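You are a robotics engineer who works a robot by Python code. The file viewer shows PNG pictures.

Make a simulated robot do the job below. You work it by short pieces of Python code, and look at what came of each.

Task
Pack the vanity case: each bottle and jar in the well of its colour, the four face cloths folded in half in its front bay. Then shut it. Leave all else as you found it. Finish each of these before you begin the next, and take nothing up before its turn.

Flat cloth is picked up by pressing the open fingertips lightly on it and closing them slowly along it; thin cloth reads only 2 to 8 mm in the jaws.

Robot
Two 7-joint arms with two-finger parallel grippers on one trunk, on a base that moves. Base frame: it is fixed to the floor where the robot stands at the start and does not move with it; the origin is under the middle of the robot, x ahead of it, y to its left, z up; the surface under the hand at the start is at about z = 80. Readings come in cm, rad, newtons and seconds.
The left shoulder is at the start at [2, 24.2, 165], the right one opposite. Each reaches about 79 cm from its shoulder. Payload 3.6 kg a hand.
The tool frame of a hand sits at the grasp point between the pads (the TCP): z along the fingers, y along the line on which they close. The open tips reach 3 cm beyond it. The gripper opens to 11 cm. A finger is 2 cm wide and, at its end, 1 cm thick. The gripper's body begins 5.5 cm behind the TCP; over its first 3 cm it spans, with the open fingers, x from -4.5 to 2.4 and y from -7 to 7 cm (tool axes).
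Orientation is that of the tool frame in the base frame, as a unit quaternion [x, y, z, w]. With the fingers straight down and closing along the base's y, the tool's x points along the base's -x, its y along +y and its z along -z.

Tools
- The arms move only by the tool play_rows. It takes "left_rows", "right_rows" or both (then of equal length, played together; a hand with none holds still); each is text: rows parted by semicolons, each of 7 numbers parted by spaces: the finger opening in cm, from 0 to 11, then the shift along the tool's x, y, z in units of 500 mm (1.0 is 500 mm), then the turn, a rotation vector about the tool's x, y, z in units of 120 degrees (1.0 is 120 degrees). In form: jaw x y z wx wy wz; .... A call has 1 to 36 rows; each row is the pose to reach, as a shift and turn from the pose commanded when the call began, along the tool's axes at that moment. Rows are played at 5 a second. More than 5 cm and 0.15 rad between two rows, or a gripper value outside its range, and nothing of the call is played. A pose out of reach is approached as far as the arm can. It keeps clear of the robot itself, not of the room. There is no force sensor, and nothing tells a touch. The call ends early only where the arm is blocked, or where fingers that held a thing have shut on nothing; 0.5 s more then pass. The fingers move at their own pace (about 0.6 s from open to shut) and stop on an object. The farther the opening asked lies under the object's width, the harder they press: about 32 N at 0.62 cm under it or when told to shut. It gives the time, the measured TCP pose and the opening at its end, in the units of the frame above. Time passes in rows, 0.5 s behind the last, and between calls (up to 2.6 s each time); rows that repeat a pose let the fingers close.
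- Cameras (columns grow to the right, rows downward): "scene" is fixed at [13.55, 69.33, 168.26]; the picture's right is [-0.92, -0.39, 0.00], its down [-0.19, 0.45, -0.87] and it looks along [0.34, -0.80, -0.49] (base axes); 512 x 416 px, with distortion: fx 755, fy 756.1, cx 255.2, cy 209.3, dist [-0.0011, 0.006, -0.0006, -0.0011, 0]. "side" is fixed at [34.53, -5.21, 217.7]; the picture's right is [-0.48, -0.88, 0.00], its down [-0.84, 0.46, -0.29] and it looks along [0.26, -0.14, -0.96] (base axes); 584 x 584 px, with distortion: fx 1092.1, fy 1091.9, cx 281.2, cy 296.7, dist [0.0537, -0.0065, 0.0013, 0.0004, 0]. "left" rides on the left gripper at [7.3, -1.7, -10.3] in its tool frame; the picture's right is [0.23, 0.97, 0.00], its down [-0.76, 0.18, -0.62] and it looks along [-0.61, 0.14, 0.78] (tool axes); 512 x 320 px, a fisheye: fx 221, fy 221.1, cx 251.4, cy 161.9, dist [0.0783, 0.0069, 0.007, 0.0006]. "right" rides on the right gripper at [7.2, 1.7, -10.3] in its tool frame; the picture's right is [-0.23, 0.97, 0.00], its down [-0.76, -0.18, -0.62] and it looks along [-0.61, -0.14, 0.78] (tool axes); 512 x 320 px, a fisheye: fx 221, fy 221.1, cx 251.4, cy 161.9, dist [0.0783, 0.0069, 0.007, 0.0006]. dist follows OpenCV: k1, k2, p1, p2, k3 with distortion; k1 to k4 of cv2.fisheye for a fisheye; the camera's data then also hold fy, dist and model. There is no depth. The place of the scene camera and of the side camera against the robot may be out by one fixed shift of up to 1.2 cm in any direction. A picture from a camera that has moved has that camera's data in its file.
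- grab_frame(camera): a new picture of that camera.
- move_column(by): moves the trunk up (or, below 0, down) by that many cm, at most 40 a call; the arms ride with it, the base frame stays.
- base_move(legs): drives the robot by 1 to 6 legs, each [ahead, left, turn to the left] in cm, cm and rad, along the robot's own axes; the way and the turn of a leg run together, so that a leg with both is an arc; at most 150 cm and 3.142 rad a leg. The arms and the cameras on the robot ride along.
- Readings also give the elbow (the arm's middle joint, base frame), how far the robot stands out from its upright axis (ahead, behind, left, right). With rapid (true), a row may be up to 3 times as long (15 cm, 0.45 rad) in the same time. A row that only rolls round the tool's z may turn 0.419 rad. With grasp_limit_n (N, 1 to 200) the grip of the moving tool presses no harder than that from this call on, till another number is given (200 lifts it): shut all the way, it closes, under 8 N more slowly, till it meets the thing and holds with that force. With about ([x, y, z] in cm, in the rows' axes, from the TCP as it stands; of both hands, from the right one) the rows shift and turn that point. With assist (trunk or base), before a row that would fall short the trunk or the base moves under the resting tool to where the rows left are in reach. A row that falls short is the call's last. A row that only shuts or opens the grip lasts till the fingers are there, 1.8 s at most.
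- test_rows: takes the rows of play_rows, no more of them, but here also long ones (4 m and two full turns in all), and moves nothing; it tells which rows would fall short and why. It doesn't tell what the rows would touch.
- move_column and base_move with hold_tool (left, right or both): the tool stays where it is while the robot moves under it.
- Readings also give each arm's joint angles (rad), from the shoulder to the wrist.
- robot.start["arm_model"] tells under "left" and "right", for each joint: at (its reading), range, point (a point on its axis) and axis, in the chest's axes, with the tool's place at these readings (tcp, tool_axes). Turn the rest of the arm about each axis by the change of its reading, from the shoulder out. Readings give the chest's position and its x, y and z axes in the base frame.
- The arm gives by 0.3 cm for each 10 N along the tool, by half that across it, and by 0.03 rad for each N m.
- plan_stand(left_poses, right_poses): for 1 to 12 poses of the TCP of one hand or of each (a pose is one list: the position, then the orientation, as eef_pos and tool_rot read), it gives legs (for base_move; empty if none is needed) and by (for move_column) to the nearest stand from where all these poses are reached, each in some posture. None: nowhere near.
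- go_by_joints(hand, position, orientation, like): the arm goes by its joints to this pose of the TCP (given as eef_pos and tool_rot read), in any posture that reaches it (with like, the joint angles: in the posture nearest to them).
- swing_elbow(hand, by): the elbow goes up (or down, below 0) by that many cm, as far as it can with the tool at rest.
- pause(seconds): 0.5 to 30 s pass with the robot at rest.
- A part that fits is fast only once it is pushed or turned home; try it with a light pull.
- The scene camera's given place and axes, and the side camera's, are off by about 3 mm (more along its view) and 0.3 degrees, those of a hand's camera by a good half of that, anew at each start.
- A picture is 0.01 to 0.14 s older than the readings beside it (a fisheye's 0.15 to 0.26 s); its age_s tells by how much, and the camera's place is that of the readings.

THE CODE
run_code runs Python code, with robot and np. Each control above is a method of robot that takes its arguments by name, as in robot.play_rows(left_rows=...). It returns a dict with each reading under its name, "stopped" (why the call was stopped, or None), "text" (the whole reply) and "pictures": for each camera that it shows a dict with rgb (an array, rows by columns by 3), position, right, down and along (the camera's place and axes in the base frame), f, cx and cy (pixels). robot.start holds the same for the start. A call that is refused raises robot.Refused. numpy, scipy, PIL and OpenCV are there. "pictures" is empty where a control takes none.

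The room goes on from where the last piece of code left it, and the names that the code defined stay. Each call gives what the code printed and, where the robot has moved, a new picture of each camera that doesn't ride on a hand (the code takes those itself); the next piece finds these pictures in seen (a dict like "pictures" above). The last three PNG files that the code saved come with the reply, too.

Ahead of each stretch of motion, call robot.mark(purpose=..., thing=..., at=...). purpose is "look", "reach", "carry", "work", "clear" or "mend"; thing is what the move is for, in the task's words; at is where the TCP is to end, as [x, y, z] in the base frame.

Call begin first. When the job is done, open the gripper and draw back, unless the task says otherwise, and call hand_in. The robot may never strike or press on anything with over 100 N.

Request:
begin()

```text
The code runs in /workdir/runs/start0.
time_s: 0.0
left_eef_pos: [28.14, 0.43, 115.38]
left_tool_rot: [0.001, 1.0, 0.001, -0.005]
left_finger_gap: 10.98
left_joint angles: [0.094, -0.068, -0.745, 1.548, 0.716, -2.059, 1.442]
left_elbow: [7.1, 20.11, 134.3]
right_eef_pos: [31.79, -26.43, 121.17]
right_tool_rot: [0.002, 1.0, -0.003, 0.001]
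right_finger_gap: 10.98
right_joint angles: [-0.045, 0.147, -0.044, 1.932, 1.052, -2.393, 1.002]
right_elbow: [3.5, -28.6, 133.98]
trunk travel left (down, up): [-76.3, 0.0]
robot x, y, heading: [-0.08, -0.15, -0.001]
stands out: [38.0, 27.0, 30.0, 34.0]
chest position: [0.01, -0.01, 165.28]
chest axes: [[1.0, 0.0, 0.0008], [0.0, 1.0, 0.0001], [-0.0008, -0.0001, 1.0]]
at 0 s; pictures: scene, side
```

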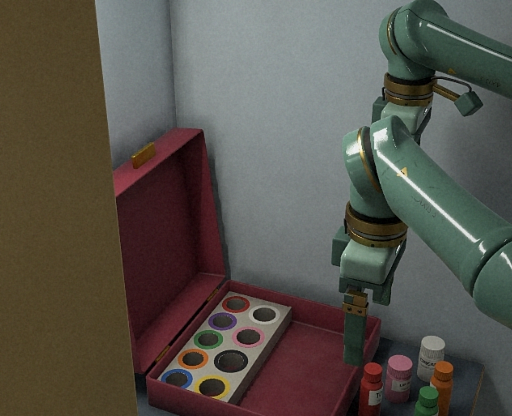

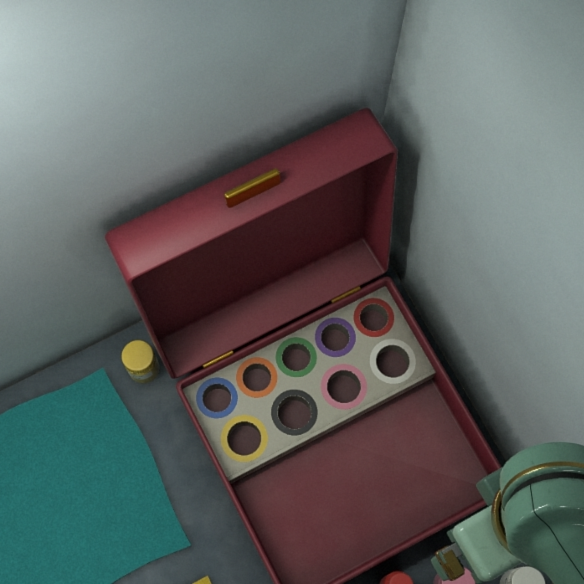

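```python
import numpy as np, cv2, json
from PIL import Image
print(robot.start.keys())
for k,v in robot.start.items():
    if k!='pictures': print(k, v)
P={}
for c in ['scene','side','left','right']:
    r=robot.grab_frame(camera=c)
    p=r['pictures'][c]; P[c]=p
    print(c,{k:v for k,v in p.items() if k!='rgb'})
def save(img,name,s=2):
    Image.fromarray(cv2.resize(img,None,fx=s,fy=s,interpolation=cv2.INTER_CUBIC)).save(name)
save(P['left']['rgb'],'l.png'); save(P['right']['rgb'],'r.png'); save(P['scene']['rgb'],'s.png')
```

```text
dict_keys(['stopped', 'text', 'time_s', 'left_eef_pos', 'left_tool_rot', 'left_finger_gap', 'left_joint angles', 'left_elbow', 'right_eef_pos', 'right_tool_rot', 'right_finger_gap', 'right_joint angles', 'right_elbow', 'trunk travel left (down, up)', 'robot x, y, heading', 'stands out', 'chest position', 'chest axes', 'pictures', 'arm_model'])
stopped None
text time_s: 0.0
left_eef_pos: [28.14, 0.43, 115.38]
left_tool_rot: [0.001, 1.0, 0.001, -0.005]
left_finger_gap: 10.98
left_joint angles: [0.094, -0.068, -0.745, 1.548, 0.716, -2.059, 1.442]
left_elbow: [7.1, 20.11, 134.3]
right_eef_pos: [31.79, -26.43, 121.17]
right_tool_rot: [0.002, 1.0, -0.003, 0.001]
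right_finger_gap: 10.98
right_joint angles: [-0.045, 0.147, -0.044, 1.932, 1.052, -2.393, 1.002]
right_elbow: [3.5, -28.6, 133.98]
trunk travel left (down, up): [-76.3, 0.0]
robot x, y, heading: [-0.08, -0.15, -0.001]
stands out: [38.0, 27.0, 30.0, 34.0]
chest position: [0.01, -0.01, 165.28]
chest axes: [[1.0, 0.0, 0.0008], [0.0, 1.0, 0.0001], [-0.0008, -0.0001, 1.0]]
time_s 0.0
left_eef_pos [28.14, 0.43, 115.38]
left_tool_rot [0.001, 1.0, 0.001, -0.005]
left_finger_gap 10.98
left_joint angles [0.094, -0.068, -0.745, 1.548, 0.716, -2.059, 1.442]
left_elbow [7.1, 20.11, 134.3]
right_eef_pos [31.79, -26.43, 121.17]
right_tool_rot [0.002, 1.0, -0.003, 0.001]
right_finger_gap 10.98
right_joint angles [-0.045, 0.147, -0.044, 1.932, 1.052, -2.393, 1.002]
right_elbow [3.5, -28.6, 133.98]
trunk travel left (down, up) [-76.3, 0.0]
robot x, y, heading [-0.08, -0.15, -0.001]
stands out [38.0, 27.0, 30.0, 34.0]
chest position [0.01, -0.01, 165.28]
chest axes [[1.0, 0.0, 0.0008], [0.0, 1.0, 0.0001], [-0.0008, -0.0001, 1.0]]
arm_model {'left': {'at': [0.09495, -0.0672, -0.74543, 1.54811, 0.71558, -2.05862, 1.44217], 'range': [[-1.15192, 2.96706], [-0.40143, 2.56563], [-2.56563, 2.56563], [0.03491, 2.51327], [-2.86234, 2.86234], [-2.86234, 2.86234], [-3.00197, 3.00197]], 'point': [[1.96, 17.38, -0.28], [1.96, 24.19, -0.28], [2.85, 23.56, -9.57], [7.04, 20.12, -30.93], [13.99, 13.71, -32.98], [28.27, 0.44, -31.16], [28.21, 0.44, -36.66]], 'axis': [[0.0, -1.0, 0.0001], [0.9955, 0.0, 0.0949], [-0.0947, 0.0673, 0.9932], [-0.6799, -0.7332, -0.0152], [-0.7291, 0.6781, -0.0927], [-0.8535, -0.1105, 0.5093], [0.0108, -0.0011, 0.9999]], 'slides': [False, False, False, False, False, False, False], 'tcp': [28.06, 0.46, -50.16], 'tool_axes': [[-0.9999, 0.0014, 0.0108], [0.0014, 1.0, 0.0011], [-0.0108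, 0.0011, -0.9999]]}, 'right': {'at': [-0.04608, 0.14643, -0.04294, 1.93121, 1.05174, -2.39354, 1.00269], 'range': [[-1.15192, 2.96706], [-0.40143, 2.56563], [-2.56563, 2.56563], [0.03491, 2.51327], [-2.86234, 2.86234], [-2.86234, 2.86234], [-3.00197, 3.00197]], 'point': [[1.96, -17.35, -0.27], [1.96, -24.15, -0.27], [1.54, -25.52, -9.52], [3.46, -28.59, -31.26], [13.11, -28.1, -31.24], [31.71, -26.32, -25.37], [31.72, -26.34, -30.87]], 'axis': [[0.0, -1.0, 0.0001], [-0.9989, 0.0, 0.0458], [-0.0453, -0.146, -0.9882], [0.0495, -0.9884, 0.1438], [0.9496, 0.0912, 0.2998], [0.7289, -0.4704, -0.4974], [0.0008, -0.0047, -1.0]], 'slides': [False, False, False, False, False, False, False], 'tcp': [31.73, -26.4, -44.37], 'tool_axes': [[-1.0, 0.0029, -0.0008], [0.0029, 1.0, -0.0046], [0.0008, -0.0047, -1.0]]}}
scene {'position': array([ 13.55,  69.33, 168.26]), 'right': array([-0.9203, -0.3912,  0.    ]), 'down': array([-0.1914,  0.4503, -0.8721]), 'along': array([ 0.3411, -0.8026, -0.4893]), 'f': 755.0, 'cx': 255.2, 'cy': 209.3, 'fy': 756.1, 'dist': array([-0.0011,  0.006 , -0.0006, -0.0011,  0.    ]), 'model': 'radial', 'age_s': 0.093}
side {'position': array([ 34.53,  -5.21, 217.7 ]), 'right': array([-0.483 , -0.8756,  0.    ]), 'down': array([-0.8373,  0.4619, -0.2925]), 'along': array([ 0.2561, -0.1413, -0.9563]), 'f': 1092.1, 'cx': 281.2, 'cy': 296.7, 'fy': 1091.9, 'dist': array([ 0.0537, -0.0065,  0.0013,  0.0004,  0.    ]), 'model': 'radial', 'age_s': 0.096}
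left {'position': array([ 21.1 ,  -1.21, 125.82]), 'right': array([-0.2264,  0.9741,  0.0032]), 'down': array([0.768 , 0.1765, 0.6157]), 'along': array([ 0.5992,  0.1419, -0.7879]), 'f': 221.0, 'cx': 251.4, 'cy': 161.9, 'fy': 221.1, 'dist': array([0.0783, 0.0069, 0.007 , 0.0006]), 'model': 'fisheye', 'age_s': 0.227}
right {'position': array([ 24.58, -24.67, 131.48]), 'right': array([ 0.2293,  0.9734, -0.0043]), 'down': array([ 0.7603, -0.1764,  0.6253]), 'along': array([ 0.6078, -0.1467, -0.7805]), 'f': 221.0, 'cx': 251.4, 'cy': 161.9, 'fy': 221.1, 'dist': array([0.0783, 0.0069, 0.007 , 0.0006]), 'model': 'fisheye', 'age_s': 0.2}
at 0 s; pictures: l.png, r.png, s.png
```

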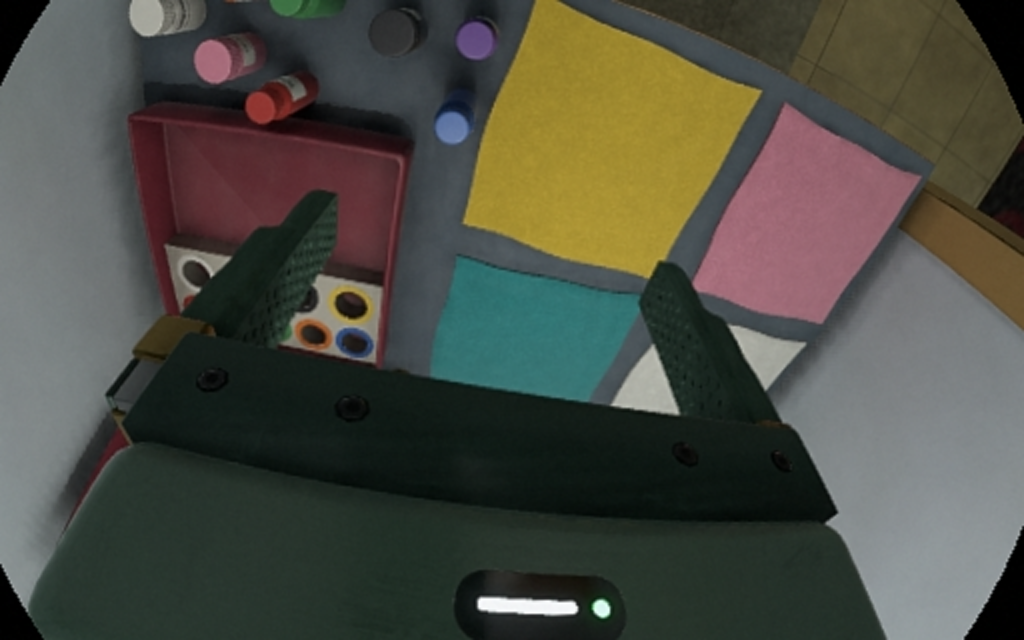

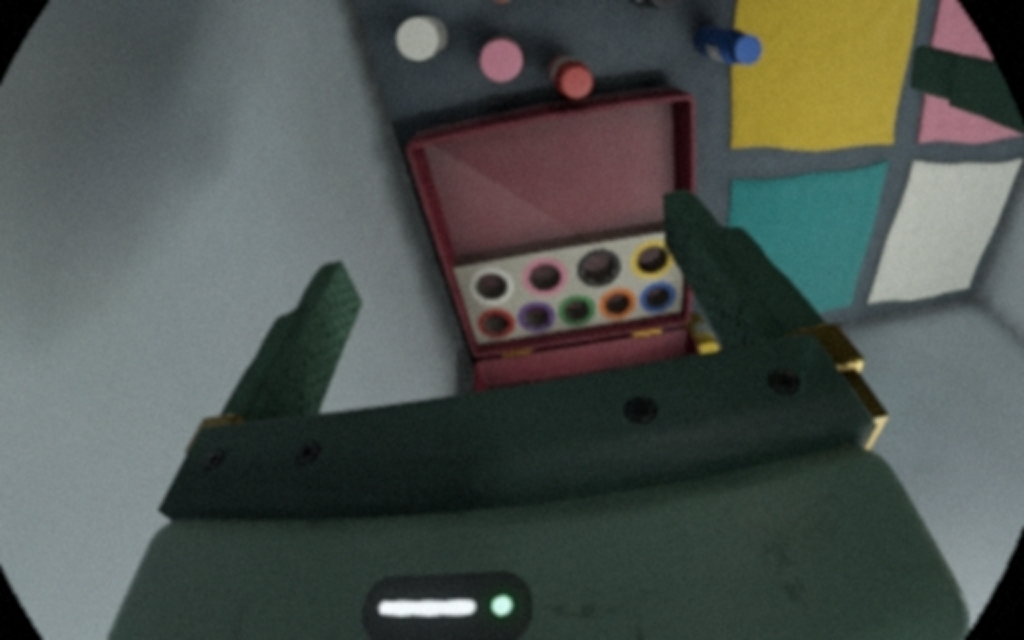

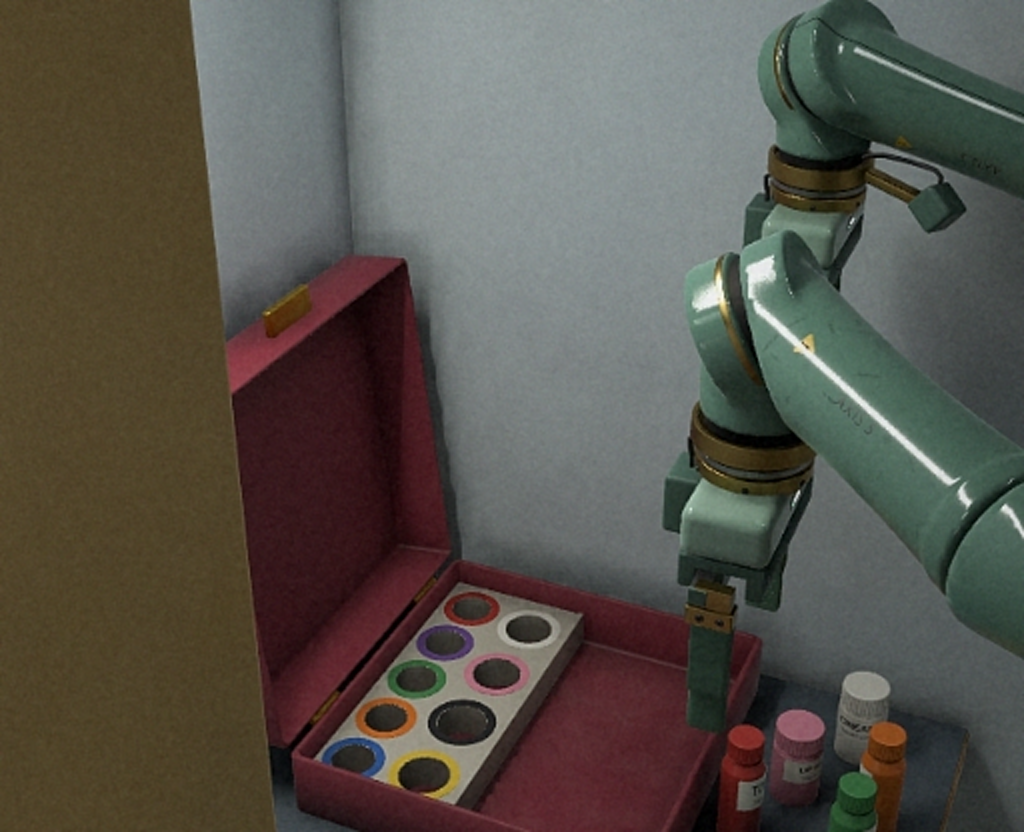

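```python
from scipy.spatial.transform import Rotation as Rot, Slerp
from scipy.optimize import least_squares
def KD(p):
    return np.array([[p['f'],0,p['cx']],[0,p['fy'],p['cy']],[0,0,1.]]), np.array(p['dist'],float)
def Rc(p): return np.array([p['right'],p['down'],p['along']],float)
def proj(p,X):
    X=np.atleast_2d(np.array(X,float)); c=(X-p['position'])@Rc(p).T
    K,D=KD(p)
    if p['model']=='fisheye':
        r=np.hypot(c[:,0],c[:,1]); th=np.arctan2(r,c[:,2])
        td=th*(1+D[0]*th**2+D[1]*th**4+D[2]*th**6+D[3]*th**8)
        s=td/np.maximum(r,1e-9)
        return np.stack([K[0,0]*c[:,0]*s+K[0,2],K[1,1]*c[:,1]*s+K[1,2]],1)
    x=c[:,0]/c[:,2]; y=c[:,1]/c[:,2]; r2=x*x+y*y
    rad=1+D[0]*r2+D[1]*r2**2+D[4]*r2**3
    xd=x*rad+2*D[2]*x*y+D[3]*(r2+2*x*x); yd=y*rad+D[2]*(r2+2*y*y)+2*D[3]*x*y
    return np.stack([K[0,0]*xd+K[0,2],K[1,1]*yd+K[1,2]],1)
def ray(p,uv):
    K,D=KD(p); uv=np.array(uv,float)
    if p['model']=='fisheye':
        x=(uv[0]-K[0,2])/K[0,0]; y=(uv[1]-K[1,2])/K[1,1]; td=np.hypot(x,y); th=td
        for _ in range(30):
            f=th*(1+D[0]*th**2+D[1]*th**4+D[2]*th**6+D[3]*th**8)-td
            th-=f/(1+3*D[0]*th**2+5*D[1]*th**4+7*D[2]*th**6+9*D[3]*th**8)
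        c=np.array([x/max(td,1e-9)*np.sin(th),y/max(td,1e-9)*np.sin(th),np.cos(th)])
    else:
        q=cv2.undistortPoints(uv.reshape(1,1,2),K,D)[0,0]; c=np.array([q[0],q[1],1.])
    d=Rc(p).T@c
    return d/np.linalg.norm(d)
def onz(p,uv,z):
    d=ray(p,uv); return p['position']+d*(z-p['position'][2])/d[2]
def tri(obs):
    A=np.zeros((3,3)); b=np.zeros(3)
    for p,uv in obs:
        d=ray(p,uv); M=np.eye(3)-np.outer(d,d); A+=M; b+=M@p['position']
    X=np.linalg.solve(A,b)
    return X.round(2),[np.round(proj(p,X)[0]-uv,1).tolist() for p,uv in obs]
def ortho(p,z,xr,yr,s=10,grid=5):
    # up = +x, left = +y
    xs=np.arange(xr[1],xr[0],-1/s); ys=np.arange(yr[1],yr[0],-1/s)
    Y,X=np.meshgrid(ys,xs)
    uv=proj(p,np.stack([X.ravel(),Y.ravel(),np.full(X.size,z)],1)).astype(np.float32).reshape(*X.shape,2)
    im=cv2.remap(p['rgb'],uv[...,0],uv[...,1],cv2.INTER_CUBIC).copy()
    if grid:
        ov=im.copy()
        for x in np.arange(np.ceil(xr[0]/grid)*grid,xr[1],grid):
            r=int(round((xr[1]-x)*s)); cv2.line(ov,(0,r),(im.shape[1],r),(255,255,255),1); cv2.putText(im,'%g'%x,(2,r-2),0,0.4,(255,255,0),1); cv2.putText(ov,'%g'%x,(2,r-2),0,0.4,(255,255,0),1)
        for y in np.arange(np.ceil(yr[0]/grid)*grid,yr[1],grid):
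            c=int(round((yr[1]-y)*s)); cv2.line(ov,(c,0),(c,im.shape[0]),(255,255,255),1); cv2.putText(im,'%g'%y,(c+2,12),0,0.4,(255,255,0),1); cv2.putText(ov,'%g'%y,(c+2,12),0,0.4,(255,255,0),1)
        im=cv2.addWeighted(im,0.75,ov,0.25,0)
    return im
def crop(p,x0,y0,x1,y1,s=4,step=10,gam=1.0):
    im=p['rgb'][y0:y1,x0:x1]
    if gam!=1: im=(255*(im/255.)**gam).astype(np.uint8)
    im=cv2.resize(im,None,fx=s,fy=s,interpolation=cv2.INTER_CUBIC)
    for x in range(int(np.ceil(x0/step))*step,x1,step):
        c=int((x-x0+0.5)*s); cv2.line(im,(c,0),(c,6),(255,255,0),1)
        if x%(2*step)==0: cv2.putText(im,str(x),(c-10,18),0,0.35,(255,255,0),1)
    for y in range(int(np.ceil(y0/step))*step,y1,step):
        c=int((y-y0+0.5)*s); cv2.line(im,(0,c),(6,c),(255,255,0),1)
        if y%(2*step)==0: cv2.putText(im,str(y),(8,c+4),0,0.35,(255,255,0),1)
    return im
def sv(im,n): Image.fromarray(im).save(n)
sv(ortho(P['left'],80,(0,85),(-45,65),10),'a.png')
sv(ortho(P['right'],80,(0,85),(-45,65),10),'b.png')
sv(ortho(P['side'],80,(0,85),(-45,65),10),'c.png')
```

```text
at 0 s; pictures: a.png, b.png, c.png
```

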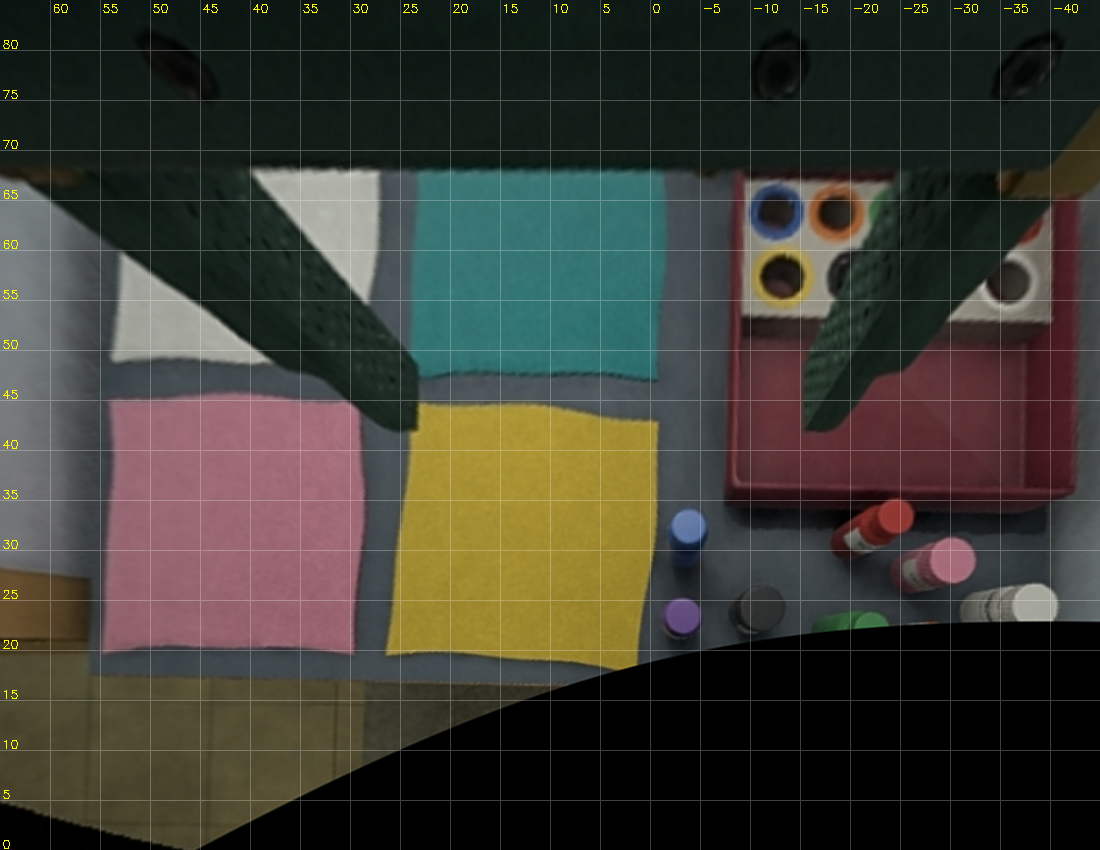

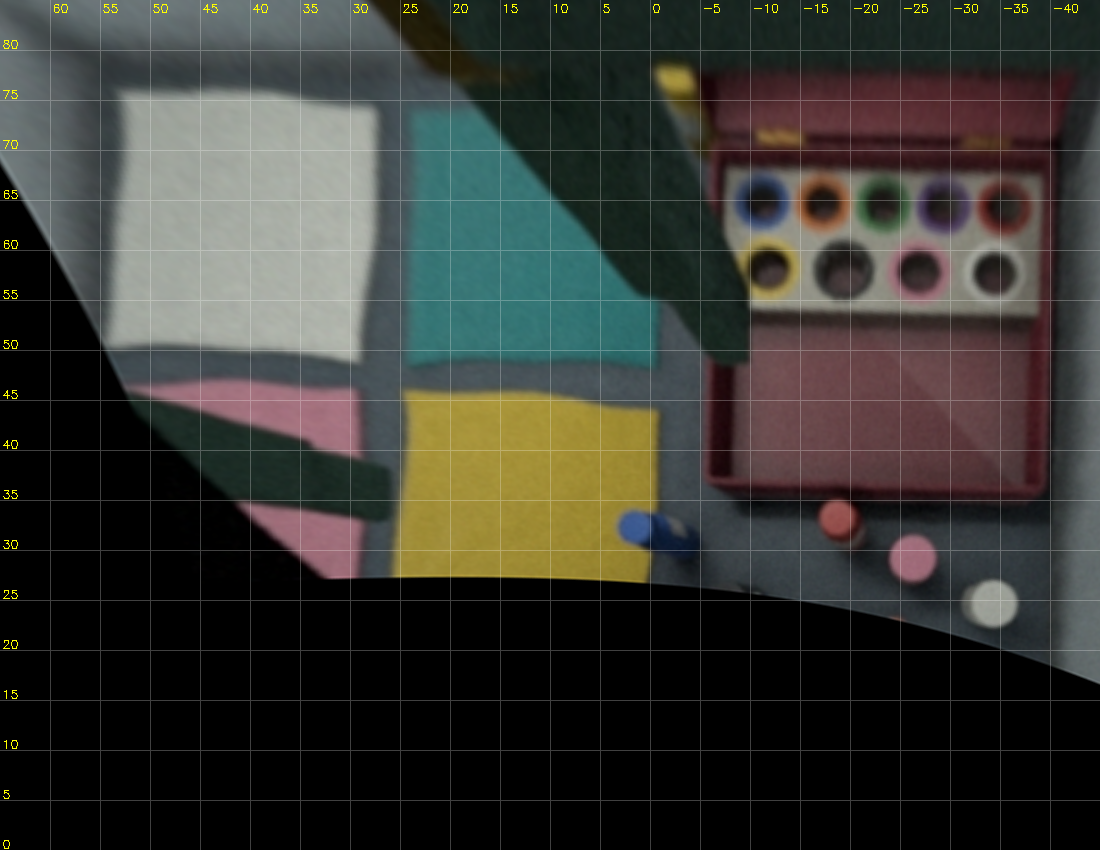

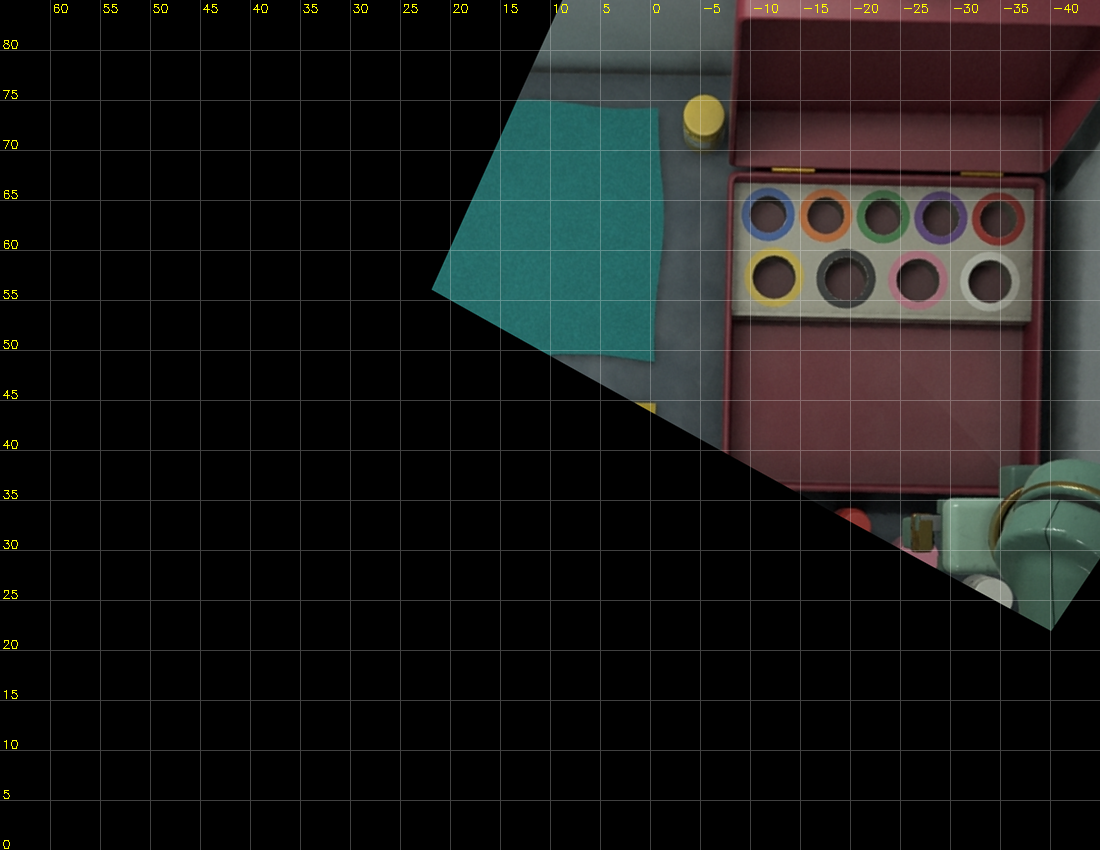

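```python
sv(crop(P['scene'],340,310,512,416,7,gam=0.7),'a.png')
sv(crop(P['left'],50,0,270,90,6,gam=0.7),'b.png')
sv(crop(P['right'],180,0,400,90,6,gam=0.7),'c.png')
```

```text
at 0 s; pictures: a.png, b.png, c.png
```

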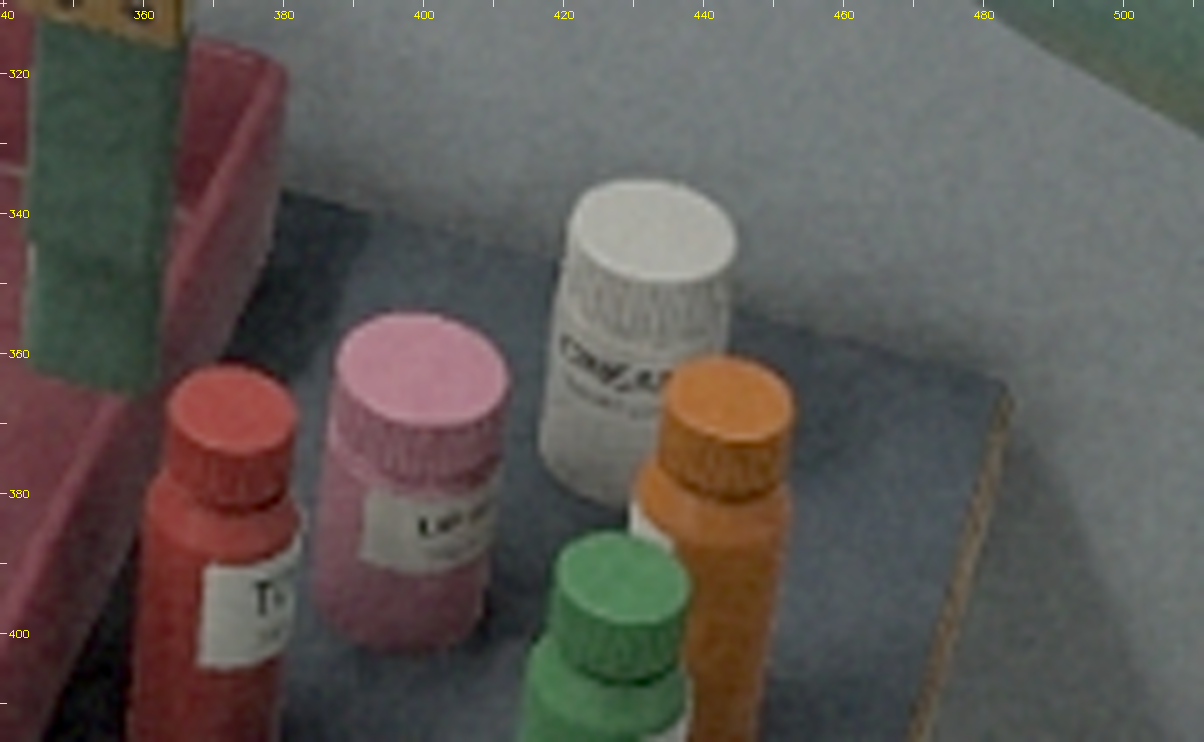

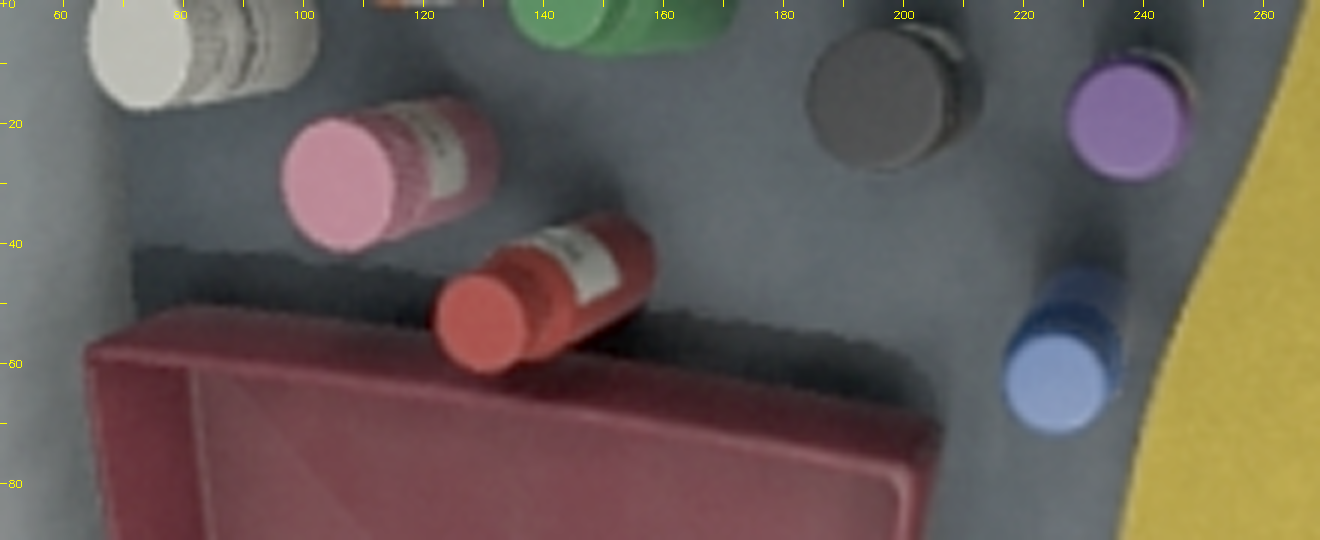

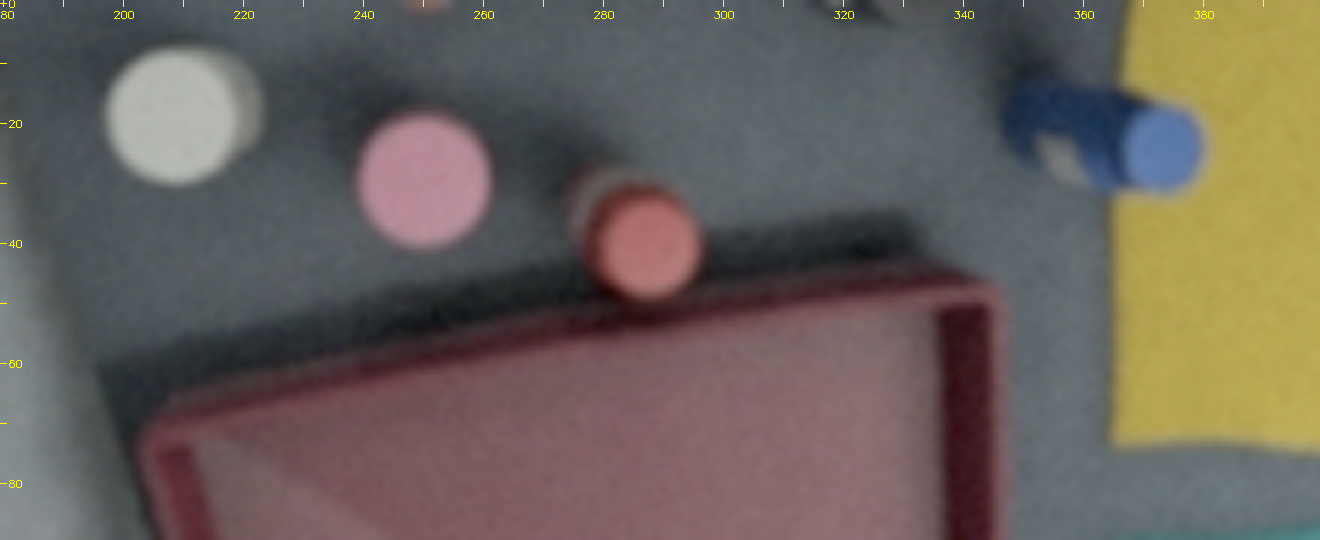

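```python
sv(crop(P['scene'],100,110,400,416,4,gam=0.7),'a.png')
sv(crop(P['side'],100,250,460,500,4,gam=0.7),'b.png')
sv(crop(P['side'],90,90,430,400,4,gam=0.7),'c.png')
```

```text
at 0 s; pictures: a.png, b.png, c.png
```

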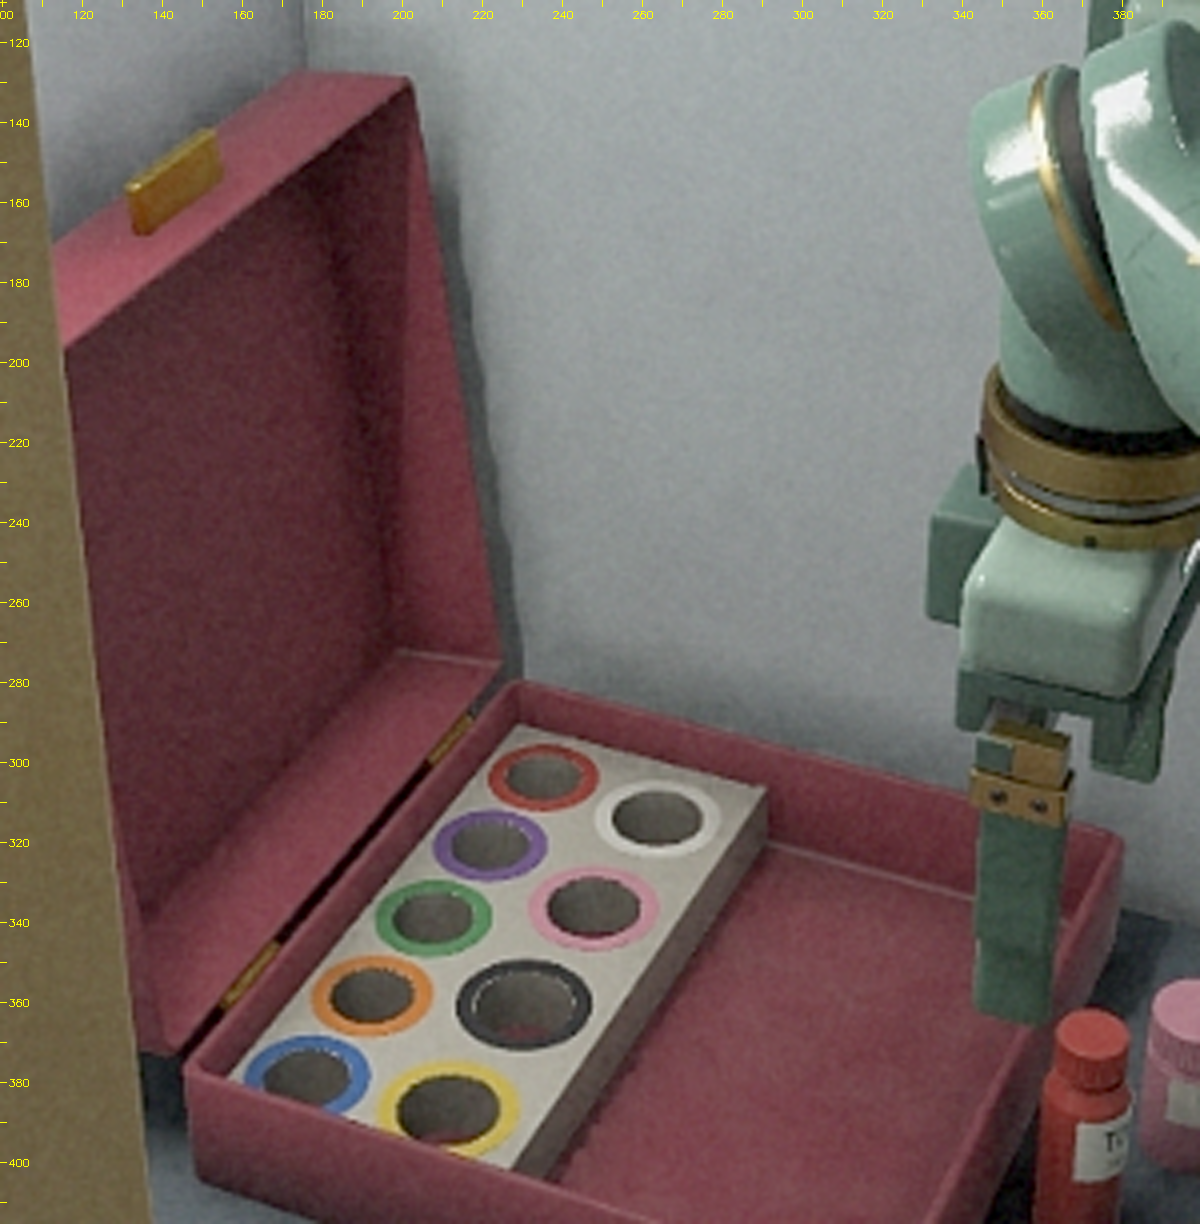

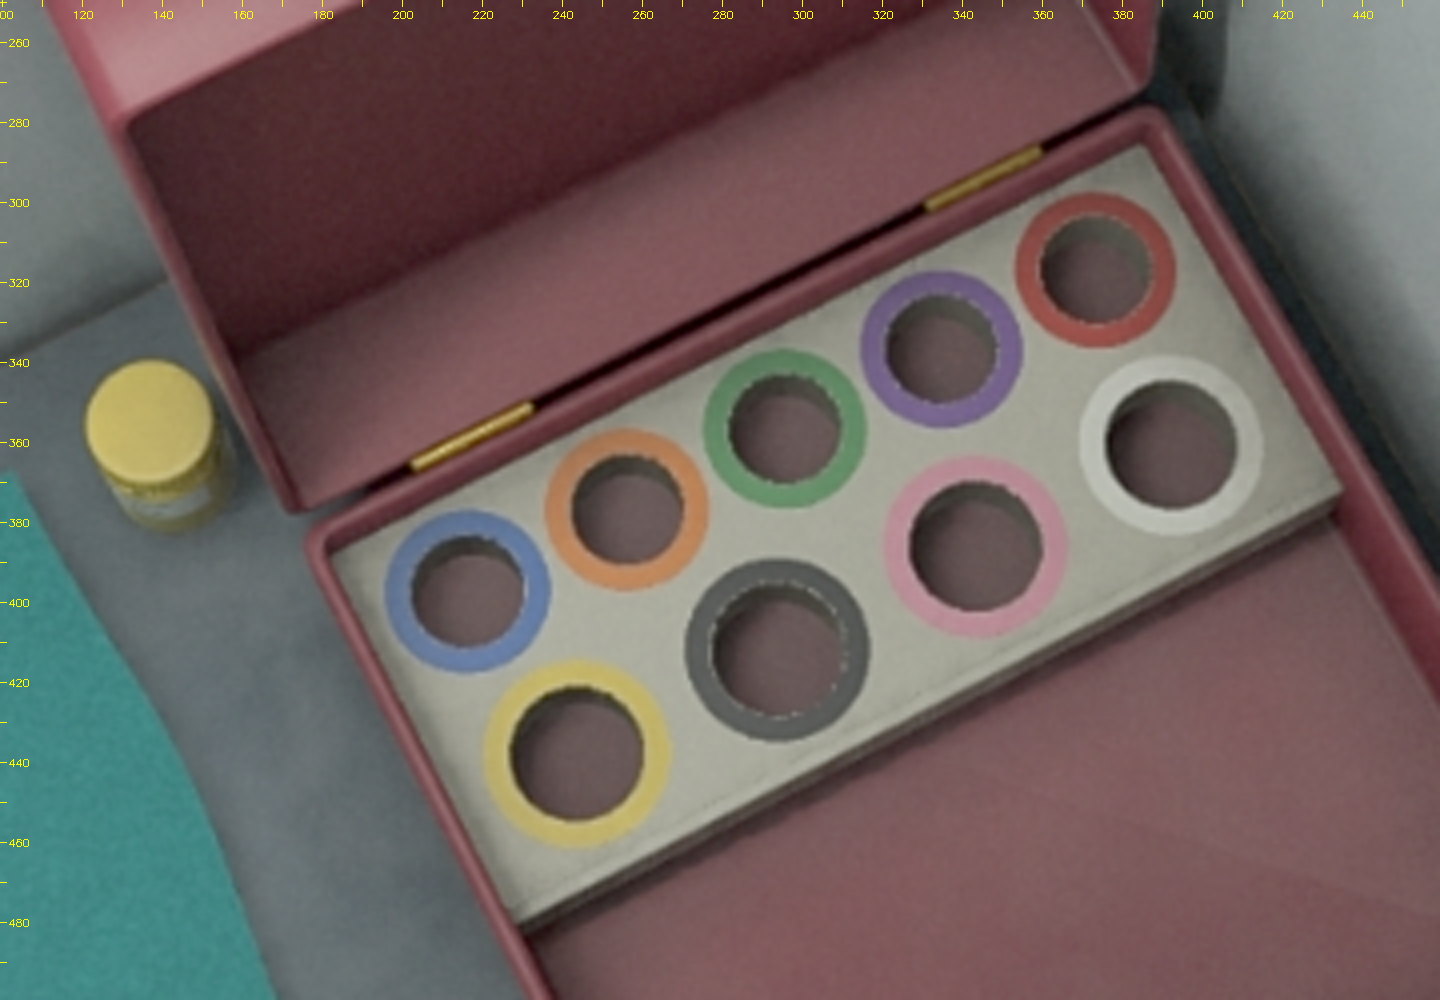

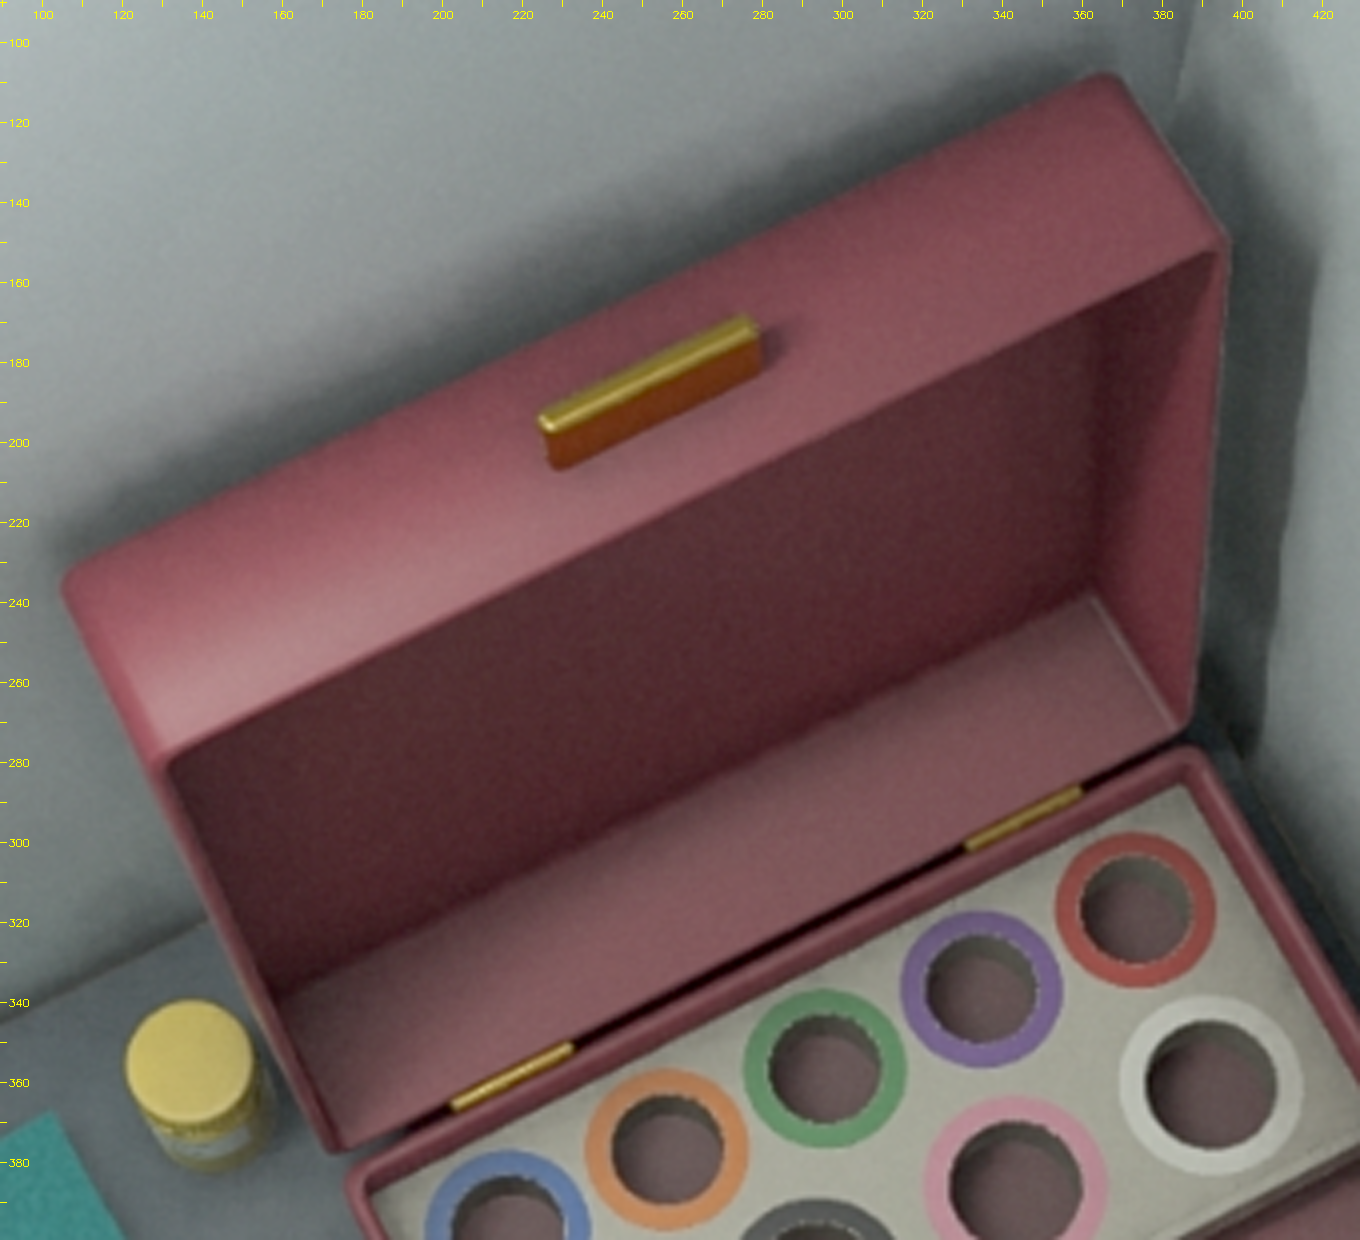

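```python
from scipy.ndimage import map_coordinates, gaussian_filter
S,C,L0,R0=P['side'],P['scene'],P['left'],P['right']
ws={'blue':(216.5,397.5),'orange':(256.25,377),'green':(295.75,356.75),'purple':(335,336.75),'red':(373.5,316.75),'yellow':(243.75,437.75),'black':(293.75,412),'pink':(343.5,386),'white':(392.25,360.75)}
wc={'red':(235.25,303.75),'purple':(222,320.75),'green':(207.75,338.75),'orange':(192.5,358.25),'blue':(176.25,378.75),'white':(263.75,314),'pink':(248,336.5),'black':(230.5,360.5),'yellow':(211.5,386.75)}
for k in ws: print(k,tri([(S,ws[k]),(C,wc[k])]))
def cp(x0,y0,s,u,v): return (x0+u/s-0.5,y0+v/s-0.5)
print('rim back right',tri([(S,cp(100,250,4,1152,110)),(C,cp(100,110,4,515,683))]))
print('rim back left',tri([(S,cp(100,250,4,312,537)),(C,cp(100,110,4,189,1066))]))
print('block front right',tri([(S,cp(100,250,4,1342,490)),(C,cp(100,110,4,767,790))]))
print('lid rim top right',tri([(S,cp(90,90,4,1224,243)),(C,cp(100,110,4,411,80))]))
print('lid top back right',tri([(S,cp(90,90,4,1110,75)),(C,cp(100,110,4,296,72))]))
print('tab right top',tri([(S,cp(90,90,4,748,324)),(C,cp(100,110,4,210,133))]))
print('tab left top',tri([(S,cp(90,90,4,547,422)),(C,cp(100,110,4,131,187))]))
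print('tab left bot',tri([(S,cp(90,90,4,555,468)),(C,cp(100,110,4,146,234))]))
print('hinge R',tri([(S,cp(100,250,4,984,178)),(C,cp(100,110,4,451,740))]))
print('hinge L',tri([(S,cp(100,250,4,472,437)),(C,cp(100,110,4,250,976))]))
caps={'white':[(C,cp(340,310,7,652,230)),(L0,cp(50,0,6,140,45)),(R0,cp(180,0,6,171,117))],
'pink':[(C,cp(340,310,7,422,367)),(L0,cp(50,0,6,339,184)),(R0,cp(180,0,6,424,181))],
'red':[(C,cp(340,310,7,232,409)),(L0,cp(50,0,6,481,323)),(R0,cp(180,0,6,650,245))],
'blue':[(L0,cp(50,0,6,1056,384)),(R0,cp(180,0,6,1164,149))],
'green':[(C,cp(340,310,7,622,577)),(L0,cp(50,0,6,556,-3))]}
for k,o in caps.items():
    print(k,tri(o))
    if len(o)==3: print('   hands',tri(o[1:]), 'sc+R',tri([o[0],o[2]]))
sv(crop(R0,210,100,370,200,8,gam=0.7),'a.png')
sv(crop(L0,70,100,230,200,8,gam=0.7),'b.png')
```

```text
blue (array([ 62.34, -11.71,  84.2 ]), [[2.3, 2.0], [-2.2, -0.3]])
orange (array([ 62.24, -17.27,  84.16]), [[2.3, 2.0], [-2.2, -0.3]])
green (array([ 62.12, -22.85,  84.21]), [[2.3, 2.0], [-2.1, -0.3]])
purple (array([ 62.01, -28.46,  84.17]), [[2.2, 2.0], [-2.0, -0.3]])
red (array([ 61.92, -34.04,  84.18]), [[2.3, 2.0], [-2.0, -0.3]])
yellow (array([ 56.28, -12.29,  84.16]), [[2.4, 2.1], [-2.4, -0.3]])
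black (array([ 56.1 , -19.21,  84.19]), [[2.4, 2.1], [-2.3, -0.3]])
pink (array([ 55.97, -26.25,  84.11]), [[2.4, 2.2], [-2.2, -0.3]])
white (array([ 55.83, -33.19,  84.2 ]), [[2.3, 2.1], [-2.0, -0.2]])
rim back right (array([ 65.11, -37.8 ,  86.23]), [[2.6, 2.3], [-2.2, -0.3]])
rim back left (array([65.66, -8.23, 86.49]), [[2.5, 2.1], [-2.4, -0.4]])
block front right (array([ 51.99, -37.13,  84.2 ]), [[2.5, 2.3], [-2.2, -0.2]])
lid rim top right (array([ 69.32, -37.81, 116.52]), [[2.2, 1.8], [-1.6, -0.3]])
lid top back right (array([ 74.97, -37.83, 115.95]), [[2.2, 1.8], [-1.6, -0.3]])
tab right top (array([ 72.34, -25.87, 118.48]), [[3.0, 2.4], [-2.2, -0.5]])
tab left top (array([ 72.53, -20.3 , 118.47]), [[2.3, 1.8], [-1.8, -0.4]])
tab left bot (array([ 72.02, -20.19, 116.61]), [[2.7, 2.1], [-2.1, -0.5]])
hinge R (array([ 65.64, -31.95,  86.64]), [[2.6, 2.2], [-2.2, -0.3]])
hinge L (array([ 66.1 , -13.98,  86.48]), [[2.4, 2.0], [-2.2, -0.3]])
white (array([ 24.49, -32.89,  87.35]), [[2.5, 2.1], [-1.8, 3.3], [0.5, -0.8]])
   hands (array([ 24.29, -33.25,  86.33]), [[0.2, 1.8], [-0.7, -1.6]]) sc+R (array([ 24.78, -32.94,  87.63]), [[1.1, 0.2], [0.4, 0.8]])
pink (array([ 28.35, -25.92,  87.34]), [[2.6, 2.3], [-1.8, 3.6], [0.3, -0.9]])
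   hands (array([ 28.22, -26.1 ,  86.41]), [[0.2, 2.1], [-0.7, -1.9]]) sc+R (array([ 28.65, -26.  ,  87.6 ]), [[1.1, 0.3], [0.3, 0.8]])
red (array([ 31.37, -19.78,  90.  ]), [[2.7, 2.5], [-1.7, 3.6], [0.3, -0.8]])
   hands (array([ 31.27, -19.83,  89.25]), [[0.1, 2.0], [-0.7, -1.8]]) sc+R (array([ 31.64, -19.87,  90.24]), [[1.2, 0.5], [0.2, 1.0]])
blue (array([30.53, -3.25, 89.18]), [[-0.1, 2.3], [-0.6, -2.0]])
green (array([ 22.34, -17.03,  91.16]), [[2.9, 0.4], [0.2, 2.8]])
at 0 s; pictures: a.png, b.png
```

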